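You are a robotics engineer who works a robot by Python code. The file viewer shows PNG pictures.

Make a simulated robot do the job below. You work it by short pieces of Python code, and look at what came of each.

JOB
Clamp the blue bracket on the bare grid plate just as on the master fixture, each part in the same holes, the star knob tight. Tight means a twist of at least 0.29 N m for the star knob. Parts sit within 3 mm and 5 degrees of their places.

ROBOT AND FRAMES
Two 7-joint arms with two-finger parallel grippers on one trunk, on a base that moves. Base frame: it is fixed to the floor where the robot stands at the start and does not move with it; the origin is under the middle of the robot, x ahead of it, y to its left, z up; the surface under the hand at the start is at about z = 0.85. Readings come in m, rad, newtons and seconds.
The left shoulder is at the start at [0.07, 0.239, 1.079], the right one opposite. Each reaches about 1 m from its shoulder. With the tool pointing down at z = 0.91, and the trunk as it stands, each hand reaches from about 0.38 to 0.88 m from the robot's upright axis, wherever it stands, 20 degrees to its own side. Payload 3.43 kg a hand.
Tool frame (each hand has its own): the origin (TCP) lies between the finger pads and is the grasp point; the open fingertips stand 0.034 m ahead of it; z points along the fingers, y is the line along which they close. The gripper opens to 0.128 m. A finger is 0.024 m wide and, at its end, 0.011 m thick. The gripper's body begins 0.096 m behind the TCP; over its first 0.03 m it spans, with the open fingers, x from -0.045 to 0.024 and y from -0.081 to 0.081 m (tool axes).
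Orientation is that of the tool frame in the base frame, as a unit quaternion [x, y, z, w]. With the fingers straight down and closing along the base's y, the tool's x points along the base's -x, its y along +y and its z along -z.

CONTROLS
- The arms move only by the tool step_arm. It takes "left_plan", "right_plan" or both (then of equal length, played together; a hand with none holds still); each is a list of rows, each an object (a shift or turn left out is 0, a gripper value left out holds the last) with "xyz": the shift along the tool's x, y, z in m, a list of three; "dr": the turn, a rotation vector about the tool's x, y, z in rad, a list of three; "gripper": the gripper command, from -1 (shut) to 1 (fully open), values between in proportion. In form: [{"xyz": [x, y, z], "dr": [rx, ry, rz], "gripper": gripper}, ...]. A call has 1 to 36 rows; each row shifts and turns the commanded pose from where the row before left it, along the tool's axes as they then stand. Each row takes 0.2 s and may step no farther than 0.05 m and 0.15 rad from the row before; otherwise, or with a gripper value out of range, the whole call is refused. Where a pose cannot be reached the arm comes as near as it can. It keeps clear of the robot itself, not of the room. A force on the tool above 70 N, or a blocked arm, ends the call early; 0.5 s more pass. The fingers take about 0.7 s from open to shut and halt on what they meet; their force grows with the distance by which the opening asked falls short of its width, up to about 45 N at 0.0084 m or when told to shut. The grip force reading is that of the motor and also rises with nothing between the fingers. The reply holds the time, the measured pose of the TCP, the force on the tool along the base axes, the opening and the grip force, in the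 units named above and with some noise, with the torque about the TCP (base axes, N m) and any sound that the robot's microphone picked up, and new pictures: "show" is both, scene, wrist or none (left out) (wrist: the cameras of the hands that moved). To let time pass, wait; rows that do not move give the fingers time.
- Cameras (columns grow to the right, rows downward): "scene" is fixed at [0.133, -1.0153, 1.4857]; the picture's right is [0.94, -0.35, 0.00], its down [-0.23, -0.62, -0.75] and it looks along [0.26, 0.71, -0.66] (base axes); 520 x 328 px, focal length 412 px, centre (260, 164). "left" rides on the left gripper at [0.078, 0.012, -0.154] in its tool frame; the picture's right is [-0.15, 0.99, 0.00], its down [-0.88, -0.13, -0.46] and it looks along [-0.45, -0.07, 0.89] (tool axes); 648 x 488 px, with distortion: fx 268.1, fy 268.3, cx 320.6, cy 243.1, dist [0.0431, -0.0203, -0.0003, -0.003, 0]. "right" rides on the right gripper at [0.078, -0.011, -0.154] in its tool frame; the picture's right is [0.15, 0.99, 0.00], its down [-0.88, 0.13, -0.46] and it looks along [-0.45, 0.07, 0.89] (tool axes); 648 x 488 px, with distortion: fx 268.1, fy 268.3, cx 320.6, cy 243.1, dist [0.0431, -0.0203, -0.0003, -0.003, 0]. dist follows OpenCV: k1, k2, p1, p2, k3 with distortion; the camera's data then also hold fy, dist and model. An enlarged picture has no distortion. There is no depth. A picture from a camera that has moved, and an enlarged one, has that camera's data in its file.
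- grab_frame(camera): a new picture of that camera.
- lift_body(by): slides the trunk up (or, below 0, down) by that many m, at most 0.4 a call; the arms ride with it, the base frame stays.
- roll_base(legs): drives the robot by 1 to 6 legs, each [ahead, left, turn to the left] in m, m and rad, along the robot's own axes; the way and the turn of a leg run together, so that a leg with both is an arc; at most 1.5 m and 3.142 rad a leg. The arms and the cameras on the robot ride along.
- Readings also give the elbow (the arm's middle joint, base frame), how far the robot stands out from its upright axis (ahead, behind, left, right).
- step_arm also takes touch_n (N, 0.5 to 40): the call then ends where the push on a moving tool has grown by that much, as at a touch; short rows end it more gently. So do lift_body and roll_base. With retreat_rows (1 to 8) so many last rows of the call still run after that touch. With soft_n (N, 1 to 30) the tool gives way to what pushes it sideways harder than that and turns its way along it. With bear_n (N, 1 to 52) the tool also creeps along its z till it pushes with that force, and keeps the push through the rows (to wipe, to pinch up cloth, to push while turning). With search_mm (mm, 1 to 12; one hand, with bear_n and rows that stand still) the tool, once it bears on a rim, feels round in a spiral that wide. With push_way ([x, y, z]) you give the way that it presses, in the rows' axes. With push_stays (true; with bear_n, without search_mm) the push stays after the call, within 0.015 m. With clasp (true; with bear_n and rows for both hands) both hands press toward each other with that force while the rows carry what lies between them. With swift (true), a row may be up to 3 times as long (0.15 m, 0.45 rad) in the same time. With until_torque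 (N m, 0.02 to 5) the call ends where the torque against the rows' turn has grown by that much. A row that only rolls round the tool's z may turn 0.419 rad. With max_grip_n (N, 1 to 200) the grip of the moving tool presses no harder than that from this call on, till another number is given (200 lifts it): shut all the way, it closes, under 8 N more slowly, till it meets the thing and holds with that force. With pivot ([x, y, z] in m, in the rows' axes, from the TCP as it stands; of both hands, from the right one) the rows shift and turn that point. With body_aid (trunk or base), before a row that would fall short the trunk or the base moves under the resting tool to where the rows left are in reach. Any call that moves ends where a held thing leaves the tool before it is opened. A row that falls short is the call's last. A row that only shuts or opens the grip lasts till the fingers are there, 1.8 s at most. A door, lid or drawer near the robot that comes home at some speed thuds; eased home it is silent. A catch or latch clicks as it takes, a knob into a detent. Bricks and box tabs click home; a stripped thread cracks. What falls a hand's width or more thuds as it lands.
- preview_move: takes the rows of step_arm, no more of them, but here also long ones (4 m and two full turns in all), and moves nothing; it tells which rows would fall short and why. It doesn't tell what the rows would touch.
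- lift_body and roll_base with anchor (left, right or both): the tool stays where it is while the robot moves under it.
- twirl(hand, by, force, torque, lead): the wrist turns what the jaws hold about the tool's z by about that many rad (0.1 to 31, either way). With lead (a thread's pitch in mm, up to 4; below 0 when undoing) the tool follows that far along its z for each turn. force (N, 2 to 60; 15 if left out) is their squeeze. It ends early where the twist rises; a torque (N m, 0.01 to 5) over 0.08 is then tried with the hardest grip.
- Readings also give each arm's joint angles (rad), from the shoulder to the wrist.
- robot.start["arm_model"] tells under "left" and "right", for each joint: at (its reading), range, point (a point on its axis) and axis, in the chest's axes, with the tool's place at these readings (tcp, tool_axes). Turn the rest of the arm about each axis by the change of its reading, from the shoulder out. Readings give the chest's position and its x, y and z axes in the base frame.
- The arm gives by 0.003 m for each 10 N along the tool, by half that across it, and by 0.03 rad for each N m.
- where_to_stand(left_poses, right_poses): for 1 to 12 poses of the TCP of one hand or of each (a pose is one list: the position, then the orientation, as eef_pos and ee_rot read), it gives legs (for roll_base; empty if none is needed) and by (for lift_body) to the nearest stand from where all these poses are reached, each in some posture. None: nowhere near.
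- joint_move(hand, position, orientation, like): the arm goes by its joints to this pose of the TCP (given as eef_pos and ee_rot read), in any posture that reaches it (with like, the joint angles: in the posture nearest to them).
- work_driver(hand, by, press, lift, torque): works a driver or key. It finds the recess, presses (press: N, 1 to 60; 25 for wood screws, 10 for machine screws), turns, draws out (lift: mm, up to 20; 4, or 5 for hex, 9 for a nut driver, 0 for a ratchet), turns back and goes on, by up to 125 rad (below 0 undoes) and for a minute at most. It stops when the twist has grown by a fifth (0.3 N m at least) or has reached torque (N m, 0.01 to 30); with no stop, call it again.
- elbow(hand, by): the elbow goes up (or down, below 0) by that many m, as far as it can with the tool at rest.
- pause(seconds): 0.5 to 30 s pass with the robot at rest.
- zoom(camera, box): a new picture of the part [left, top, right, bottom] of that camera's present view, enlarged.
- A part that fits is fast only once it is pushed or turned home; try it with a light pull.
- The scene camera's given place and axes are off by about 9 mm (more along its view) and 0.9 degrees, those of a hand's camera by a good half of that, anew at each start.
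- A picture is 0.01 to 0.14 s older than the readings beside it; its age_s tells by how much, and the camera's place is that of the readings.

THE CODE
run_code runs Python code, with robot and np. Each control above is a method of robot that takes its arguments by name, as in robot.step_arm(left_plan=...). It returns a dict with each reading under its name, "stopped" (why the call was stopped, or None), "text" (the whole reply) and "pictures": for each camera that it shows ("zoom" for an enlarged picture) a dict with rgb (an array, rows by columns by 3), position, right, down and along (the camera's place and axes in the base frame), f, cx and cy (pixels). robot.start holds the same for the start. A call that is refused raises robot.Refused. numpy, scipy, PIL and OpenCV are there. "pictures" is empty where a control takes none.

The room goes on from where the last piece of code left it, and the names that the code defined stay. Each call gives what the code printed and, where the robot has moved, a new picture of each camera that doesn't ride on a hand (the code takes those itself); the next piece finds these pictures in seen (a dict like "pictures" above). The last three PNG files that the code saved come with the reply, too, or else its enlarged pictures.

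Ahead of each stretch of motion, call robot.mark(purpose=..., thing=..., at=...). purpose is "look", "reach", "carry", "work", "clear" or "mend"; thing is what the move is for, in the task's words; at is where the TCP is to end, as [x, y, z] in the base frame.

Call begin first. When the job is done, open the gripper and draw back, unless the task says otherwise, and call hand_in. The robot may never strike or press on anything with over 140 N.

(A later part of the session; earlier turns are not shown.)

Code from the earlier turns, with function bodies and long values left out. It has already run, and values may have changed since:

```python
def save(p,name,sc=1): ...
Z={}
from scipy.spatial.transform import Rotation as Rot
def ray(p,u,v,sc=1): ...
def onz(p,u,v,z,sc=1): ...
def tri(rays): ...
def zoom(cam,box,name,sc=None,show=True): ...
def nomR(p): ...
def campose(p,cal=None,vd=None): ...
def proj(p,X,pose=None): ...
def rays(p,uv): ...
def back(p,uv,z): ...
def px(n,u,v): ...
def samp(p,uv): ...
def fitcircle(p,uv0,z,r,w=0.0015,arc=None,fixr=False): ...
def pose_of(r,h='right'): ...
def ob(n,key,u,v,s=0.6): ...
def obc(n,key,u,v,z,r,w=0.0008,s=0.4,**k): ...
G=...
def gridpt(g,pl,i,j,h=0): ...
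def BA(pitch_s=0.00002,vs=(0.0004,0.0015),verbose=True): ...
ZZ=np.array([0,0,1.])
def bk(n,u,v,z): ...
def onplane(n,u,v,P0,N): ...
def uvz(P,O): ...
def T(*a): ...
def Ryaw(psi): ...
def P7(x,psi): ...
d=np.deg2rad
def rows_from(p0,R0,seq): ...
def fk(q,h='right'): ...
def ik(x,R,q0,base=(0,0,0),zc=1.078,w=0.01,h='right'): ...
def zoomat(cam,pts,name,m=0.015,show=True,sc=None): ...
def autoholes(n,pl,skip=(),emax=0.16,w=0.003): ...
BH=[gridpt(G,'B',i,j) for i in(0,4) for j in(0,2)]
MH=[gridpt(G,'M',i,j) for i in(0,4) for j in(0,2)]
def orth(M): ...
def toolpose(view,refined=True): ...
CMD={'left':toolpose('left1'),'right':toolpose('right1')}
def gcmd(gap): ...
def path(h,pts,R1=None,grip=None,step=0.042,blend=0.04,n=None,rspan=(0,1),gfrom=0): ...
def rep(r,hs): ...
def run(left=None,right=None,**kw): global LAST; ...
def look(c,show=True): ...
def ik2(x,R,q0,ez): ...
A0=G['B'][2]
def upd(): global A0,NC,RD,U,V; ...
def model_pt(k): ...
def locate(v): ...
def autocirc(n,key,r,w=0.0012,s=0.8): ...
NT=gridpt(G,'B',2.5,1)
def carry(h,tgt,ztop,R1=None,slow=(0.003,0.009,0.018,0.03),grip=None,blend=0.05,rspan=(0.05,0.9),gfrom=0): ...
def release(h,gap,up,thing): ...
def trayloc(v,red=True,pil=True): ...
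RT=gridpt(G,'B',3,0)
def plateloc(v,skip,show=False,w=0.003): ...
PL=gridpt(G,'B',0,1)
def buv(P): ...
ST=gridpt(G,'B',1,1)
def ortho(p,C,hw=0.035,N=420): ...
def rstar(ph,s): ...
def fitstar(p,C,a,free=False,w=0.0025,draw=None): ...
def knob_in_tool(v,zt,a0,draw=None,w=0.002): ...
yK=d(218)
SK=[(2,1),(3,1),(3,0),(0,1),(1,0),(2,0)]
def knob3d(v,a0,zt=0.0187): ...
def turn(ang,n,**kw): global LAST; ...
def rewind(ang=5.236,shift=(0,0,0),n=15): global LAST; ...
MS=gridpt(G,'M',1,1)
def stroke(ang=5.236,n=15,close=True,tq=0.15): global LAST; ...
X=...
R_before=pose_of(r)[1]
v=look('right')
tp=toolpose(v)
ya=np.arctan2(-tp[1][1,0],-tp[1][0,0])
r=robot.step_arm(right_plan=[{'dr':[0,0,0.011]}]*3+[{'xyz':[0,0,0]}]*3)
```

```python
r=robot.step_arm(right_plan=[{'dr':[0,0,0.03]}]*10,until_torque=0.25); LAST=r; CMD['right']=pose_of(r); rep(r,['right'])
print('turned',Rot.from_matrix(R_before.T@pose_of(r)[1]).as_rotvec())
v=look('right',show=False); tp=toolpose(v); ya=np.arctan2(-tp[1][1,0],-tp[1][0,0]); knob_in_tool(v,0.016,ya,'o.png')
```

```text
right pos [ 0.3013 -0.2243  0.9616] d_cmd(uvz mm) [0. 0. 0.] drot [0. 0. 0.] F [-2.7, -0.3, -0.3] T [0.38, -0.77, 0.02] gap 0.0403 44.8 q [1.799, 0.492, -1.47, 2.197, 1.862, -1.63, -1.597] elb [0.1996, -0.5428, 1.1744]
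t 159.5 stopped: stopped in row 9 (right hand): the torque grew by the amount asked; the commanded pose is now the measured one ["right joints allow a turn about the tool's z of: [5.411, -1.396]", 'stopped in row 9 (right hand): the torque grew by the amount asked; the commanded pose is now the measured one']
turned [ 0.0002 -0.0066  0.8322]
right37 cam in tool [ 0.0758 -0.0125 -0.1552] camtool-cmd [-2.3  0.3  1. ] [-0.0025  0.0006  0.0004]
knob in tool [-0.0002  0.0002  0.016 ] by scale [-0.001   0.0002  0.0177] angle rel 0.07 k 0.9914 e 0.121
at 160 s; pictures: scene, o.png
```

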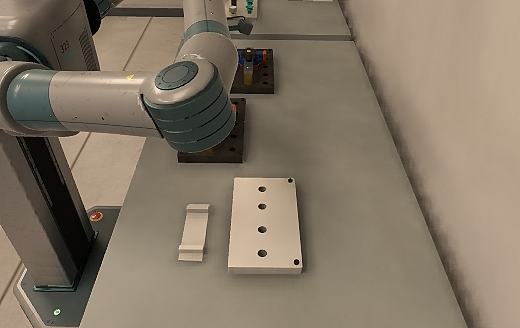

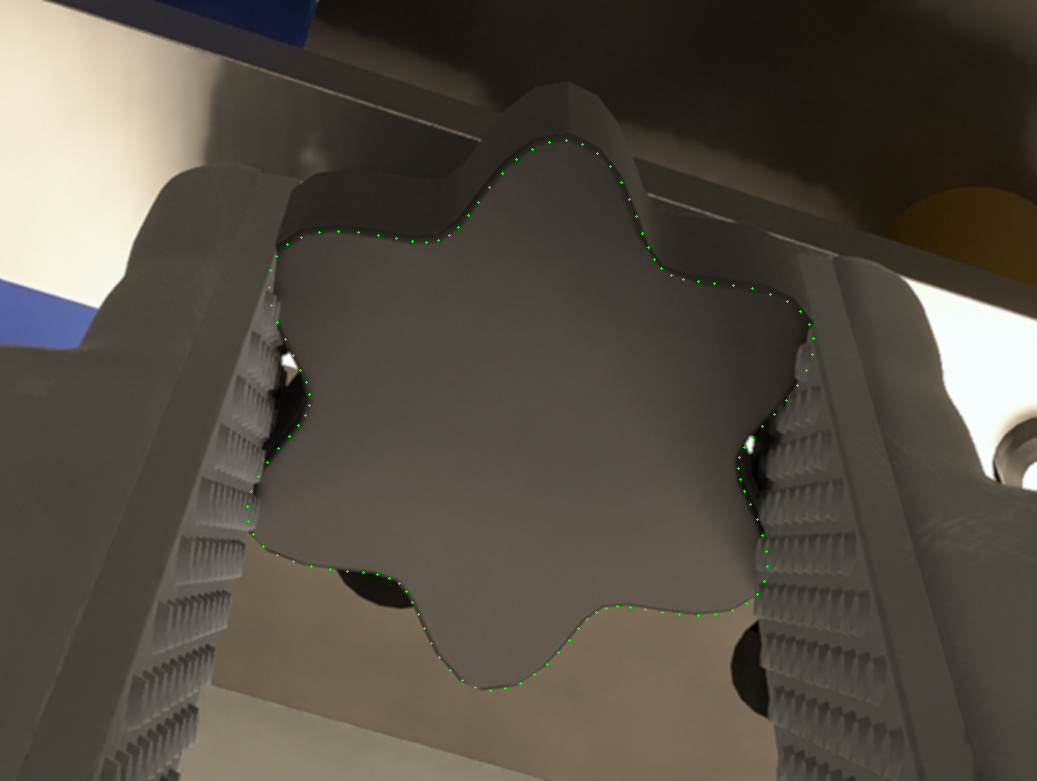

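```python
r=robot.step_arm(right_plan=[{'dr':[0,0,0.015]}]*3); LAST=r
def line(r): print(r['clock'],r['right_ft_force'],r.get('right_mean force'),r['right_ft_torque'],r['right_joint angles'][6],Rot.from_matrix(R_before.T@pose_of(r)[1]).as_rotvec()[2].round(4),r['stopped'],[l for l in r['text'].split('\n') if 'sound' in l or 'crack' in l])
line(r)
for i in range(6):
    r=robot.pause(seconds=0.5); LAST=r; line(r)
CMD['right']=pose_of(r)
```

```text
160.6 [-0.2, -0.7, 0.2] None [0.29, -0.73, 0.69] -1.587 0.8461 None []
161.1 [-1.5, -4.0, -0.6] [-0.08, -2.3, 0.25] [0.98, -0.57, 0.65] -1.581 0.8503 None []
161.6 [-0.5, -5.0, -0.3] [-0.61, -2.18, 0.24] [0.76, -0.04, 0.33] -1.58 0.8503 None []
162.1 [-0.4, -4.2, 0.2] [-0.57, -2.32, 0.52] [-0.07, 0.52, 0.16] -1.578 0.8523 None []
162.7 [-0.3, -4.1, 0.0] [-0.61, -2.39, 0.61] [0.03, 0.54, 0.12] -1.576 0.8543 None []
163.2 [-0.1, -1.4, -0.2] [-0.86, -2.31, -0.09] [-0.74, 0.54, 0.2] -1.576 0.8563 None []
163.7 [0.2, -0.5, 0.4] [-0.63, -2.07, 0.25] [-0.45, -0.15, 0.35] -1.576 0.8563 None []
at 164 s; pictures: scene
```

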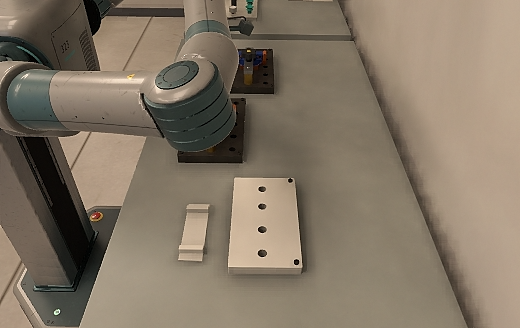

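```python
p0,R0=CMD['right']; park=np.array([0.36,-0.42,1.1])
seq=[(p0,R0,gcmd(0.08)),(p0+0.008*ZZ,R0,None)]; CMD['right']=seq[-1][:2]
seq+=path('right',[[p0[0],p0[1],1.07],park],Ryaw(d(160)),1.0,rspan=(0.25,1),gfrom=0.25); CMD['right']=(p0,R0)
t=robot.preview_move(right_plan=rows_from(*CMD['right'],seq))['text']; print(len(seq),t); assert 'every row' in t
robot.mark(purpose='clear',thing='star knob',at=park.tolist())
run(right=seq); v=look('right',show=False)
tp=plateloc(v,[(2,1),(3,1),(3,0),(0,1),(4,1),(4,0),(3,2),(2,0)],show=True)
zoomat('left',BH+[ST+0.08*ZZ],'lF'); zoomat('scene',BH+MH,'sF',m=0.04)
```

```text
11 every row is in reach
right pos [ 0.3579 -0.4207  1.1001] d_cmd(uvz mm) [-1.7 -1.4  0.1] drot [ 0.0056 -0.003  -0.0049] F [0.0, 0.2, -0.1] T [0.0, 0.02, 0.03] gap 0.1279 0.1 q [2.086, 0.759, -1.604, 1.754, 2.002, -1.805, -2.094] elb [0.0845, -0.6016, 1.2434]
t 167.4 stopped: None ["right joints allow a turn about the tool's z of: [5.411, -0.873]"]
right38 cam in tool [ 0.0735 -0.0119 -0.1547] camtool-cmd [-6.1 -0.6  0.4] [ 0.0065 -0.0044 -0.0057]
right38B [((0, 0), (-1.5, 1.5)), ((0, 2), (-1.6, 1.5)), ((1, 0), (-1.6, 1.5)), ((1, 2), (-1.6, 1.5)), ((2, 2), (-1.6, 1.5)), ((4, 2), (-1.6, 1.7))]
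locate right38 6 cost 2.1 [ 0.0009 -0.001  -0.0009  0.0003  0.0018  0.0005] tool [ 0.3551 -0.42    1.1007] tool-cmd [-4.6 -1.6  0.7] rot uvz [ 0.0059 -0.0025 -0.0053]
right38B [((0, 0), (0.0, 0.0)), ((0, 2), (-0.1, 0.0)), ((1, 0), (0.0, -0.1)), ((1, 2), (0.0, 0.0)), ((2, 2), (-0.0, -0.0)), ((4, 2), (0.0, 0.0))]
locate right38 6 cost 2.1 [ 0.0009 -0.001  -0.0009  0.0003  0.0017  0.0005] tool [ 0.3551 -0.42    1.1007] tool-cmd [-4.6 -1.6  0.7] rot uvz [ 0.0059 -0.0025 -0.0053]
at 167 s; pictures: scene, right38B.png, lF.png, sF.png
```

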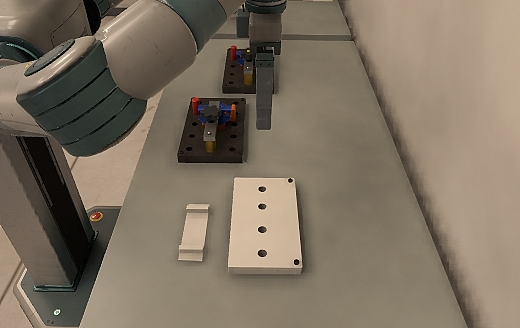

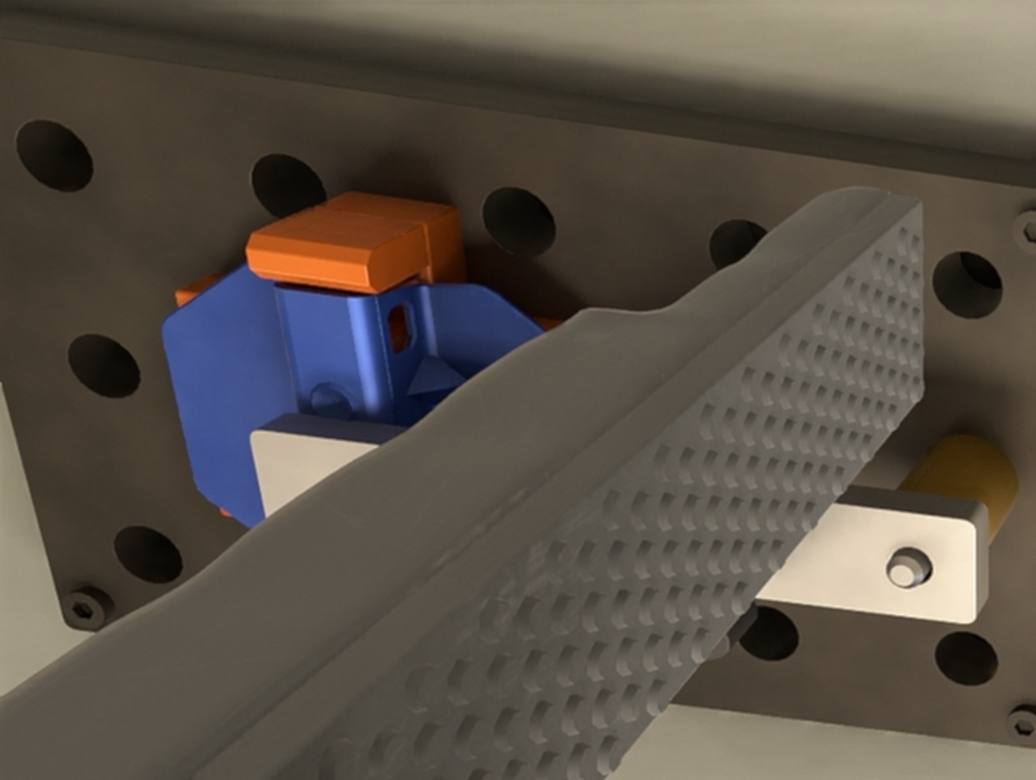

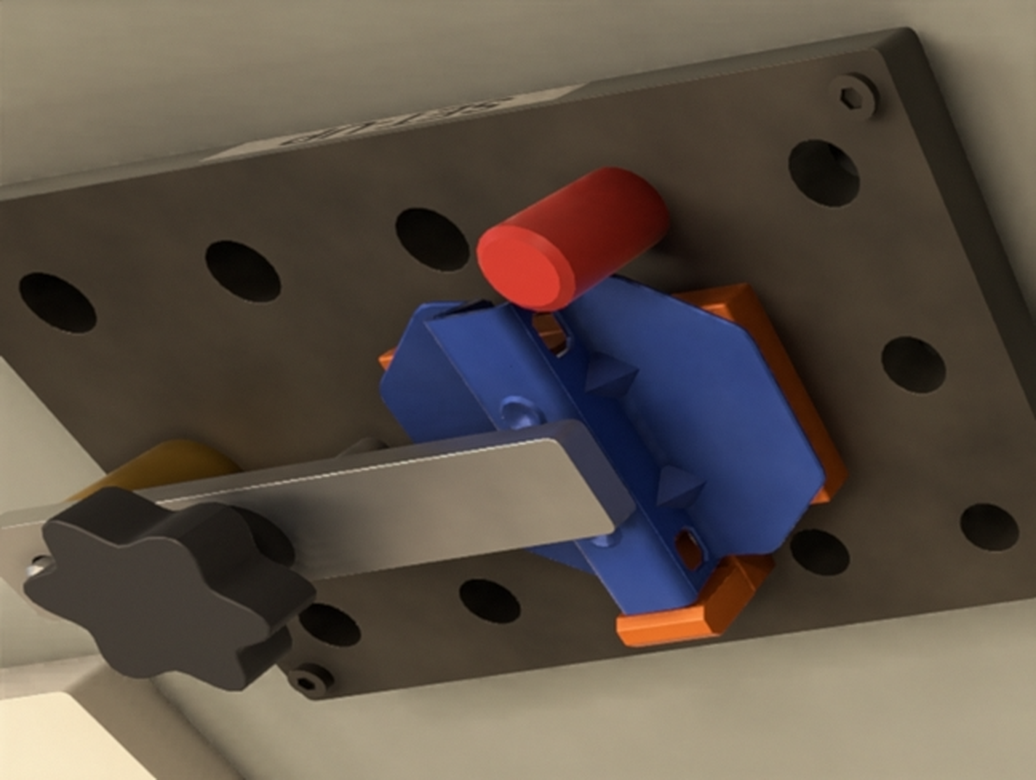

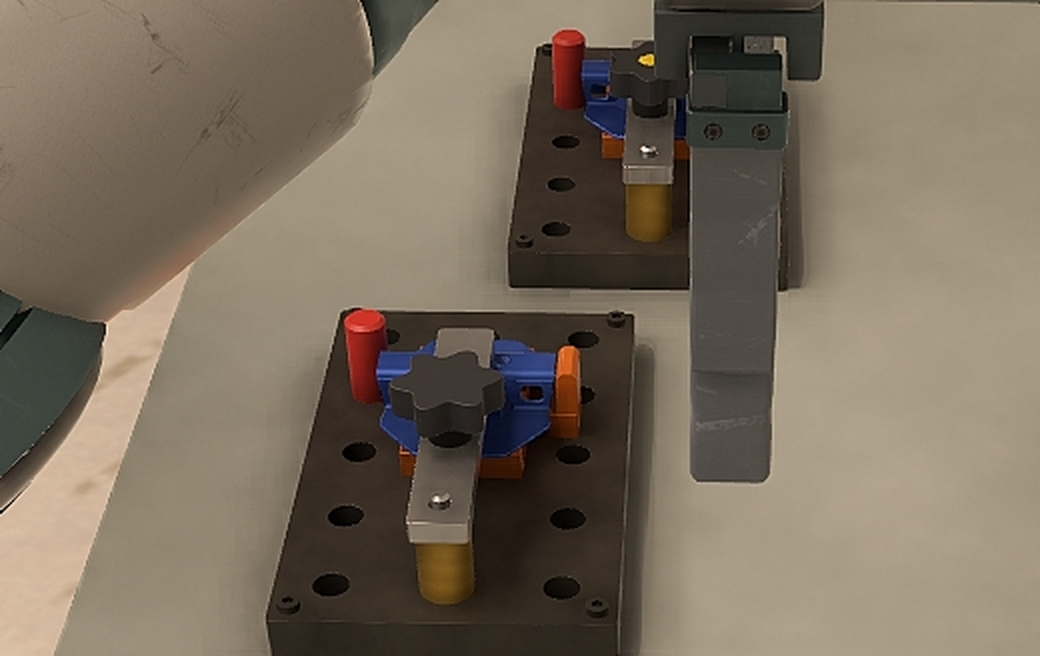

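```python
zoomat('scene',[ST+0.06*ZZ],'sK',m=0.033); zoomat('scene',[PL,NT+0.05*ZZ],'sG',m=0.06)
best=min((fitstar(Z['sK'],ST+0.074*ZZ,d(x),w=0.002) for x in (44,49,54)),key=lambda o:o[3]); print('knob scene',uvz(best[0],ST),np.rad2deg(best[1]),best[2:])
bm=min((fitstar(Z['mS'],MS+0.074*ZZ,A0+d(x),w=0.002) for x in (25,30,35)),key=lambda o:o[3]); print('master knob scene',uvz(bm[0],MS),bm[2:])
print('red',uvz(T(('lF',520,267),('sF',365,319))[0],RT))
print('pillar tip',uvz(T(('right38B',902,573),('sF',440,496))[0],PL))
print('bracket bump',uvz(bk('lF',521,413,G['z'][0]+0.035),NT),uvz(bk('right38B',330,399,G['z'][0]+0.035),NT))
print('strap nose',uvz(T(('lF',552,438),('sF',439,327))[0],ST),uvz(T(('lF',617,533),('sF',495,329),('right38B',249,430))[0],ST),'heel',uvz(T(('sF',470,523),('right38B',974,518))[0],ST))
```

```text
knob scene [ 0.2 -0.8 74. ] 49.03117794333801 (np.float64(1.0032322219528305), np.float64(0.08282429462402341))
master knob scene [-0.   0.1 74. ] (np.float64(1.0122815902560365), np.float64(0.11021689123299865))
red [-0.4 -0.9 41.5]
pillar tip [ 0.5  0.  48.4]
bracket bump [-17.1  -1.8  35. ] [16.9  0.4 35. ]
strap nose [-13.6  85.9  45.8] [12.5 86.1 45.3] heel [ 14.2 -64.4  45.1]
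at 167 s; pictures: sK.png, sG.png
```

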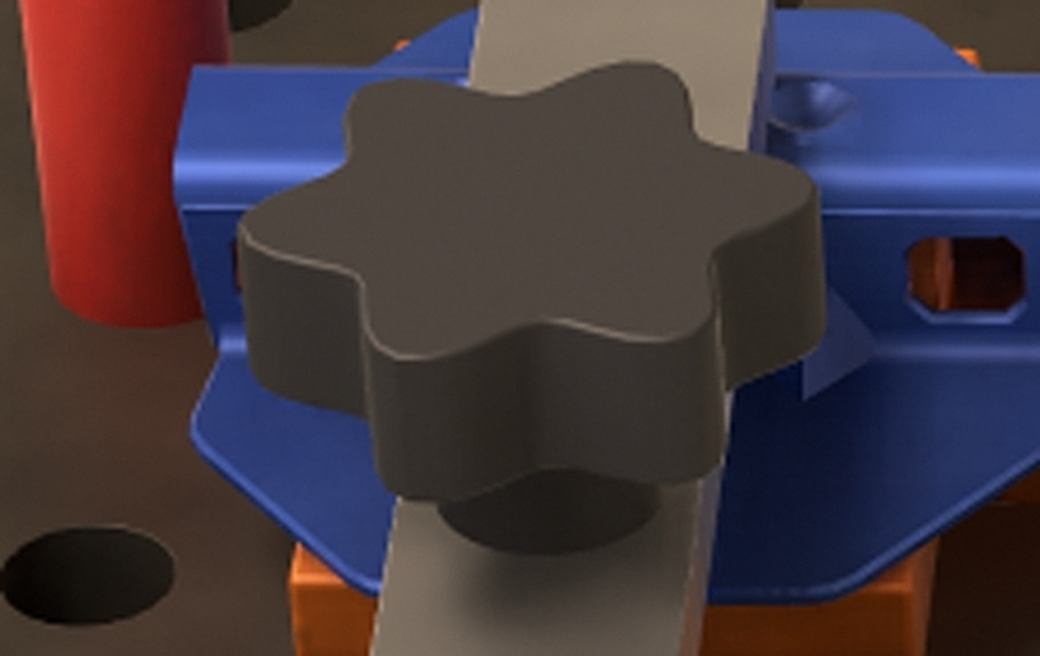

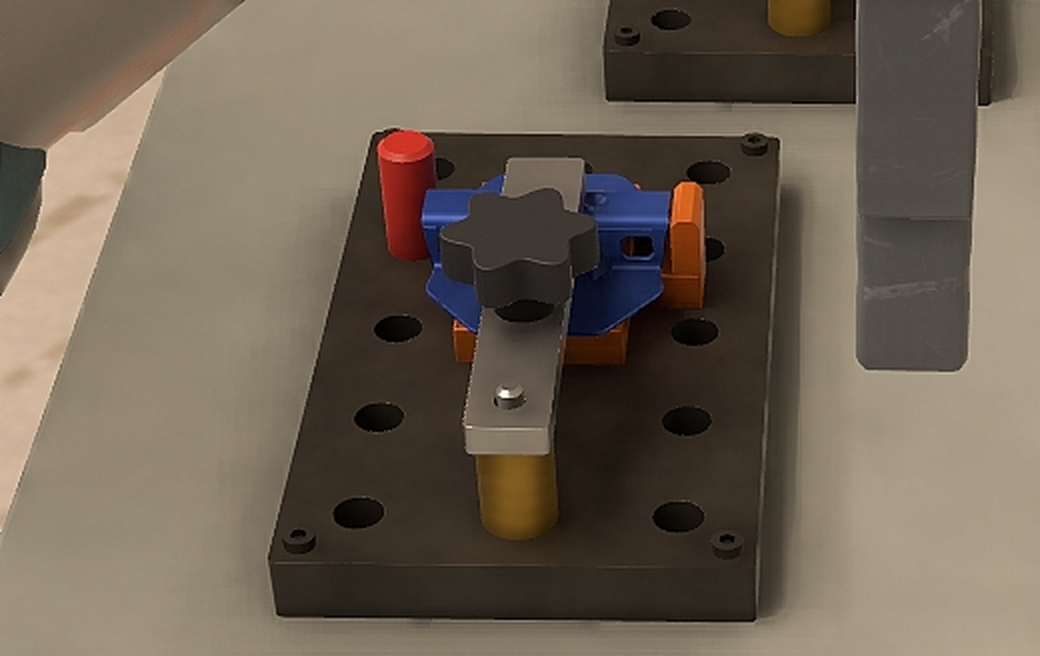

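Request:
hand_in()

```text
Handed in.
```

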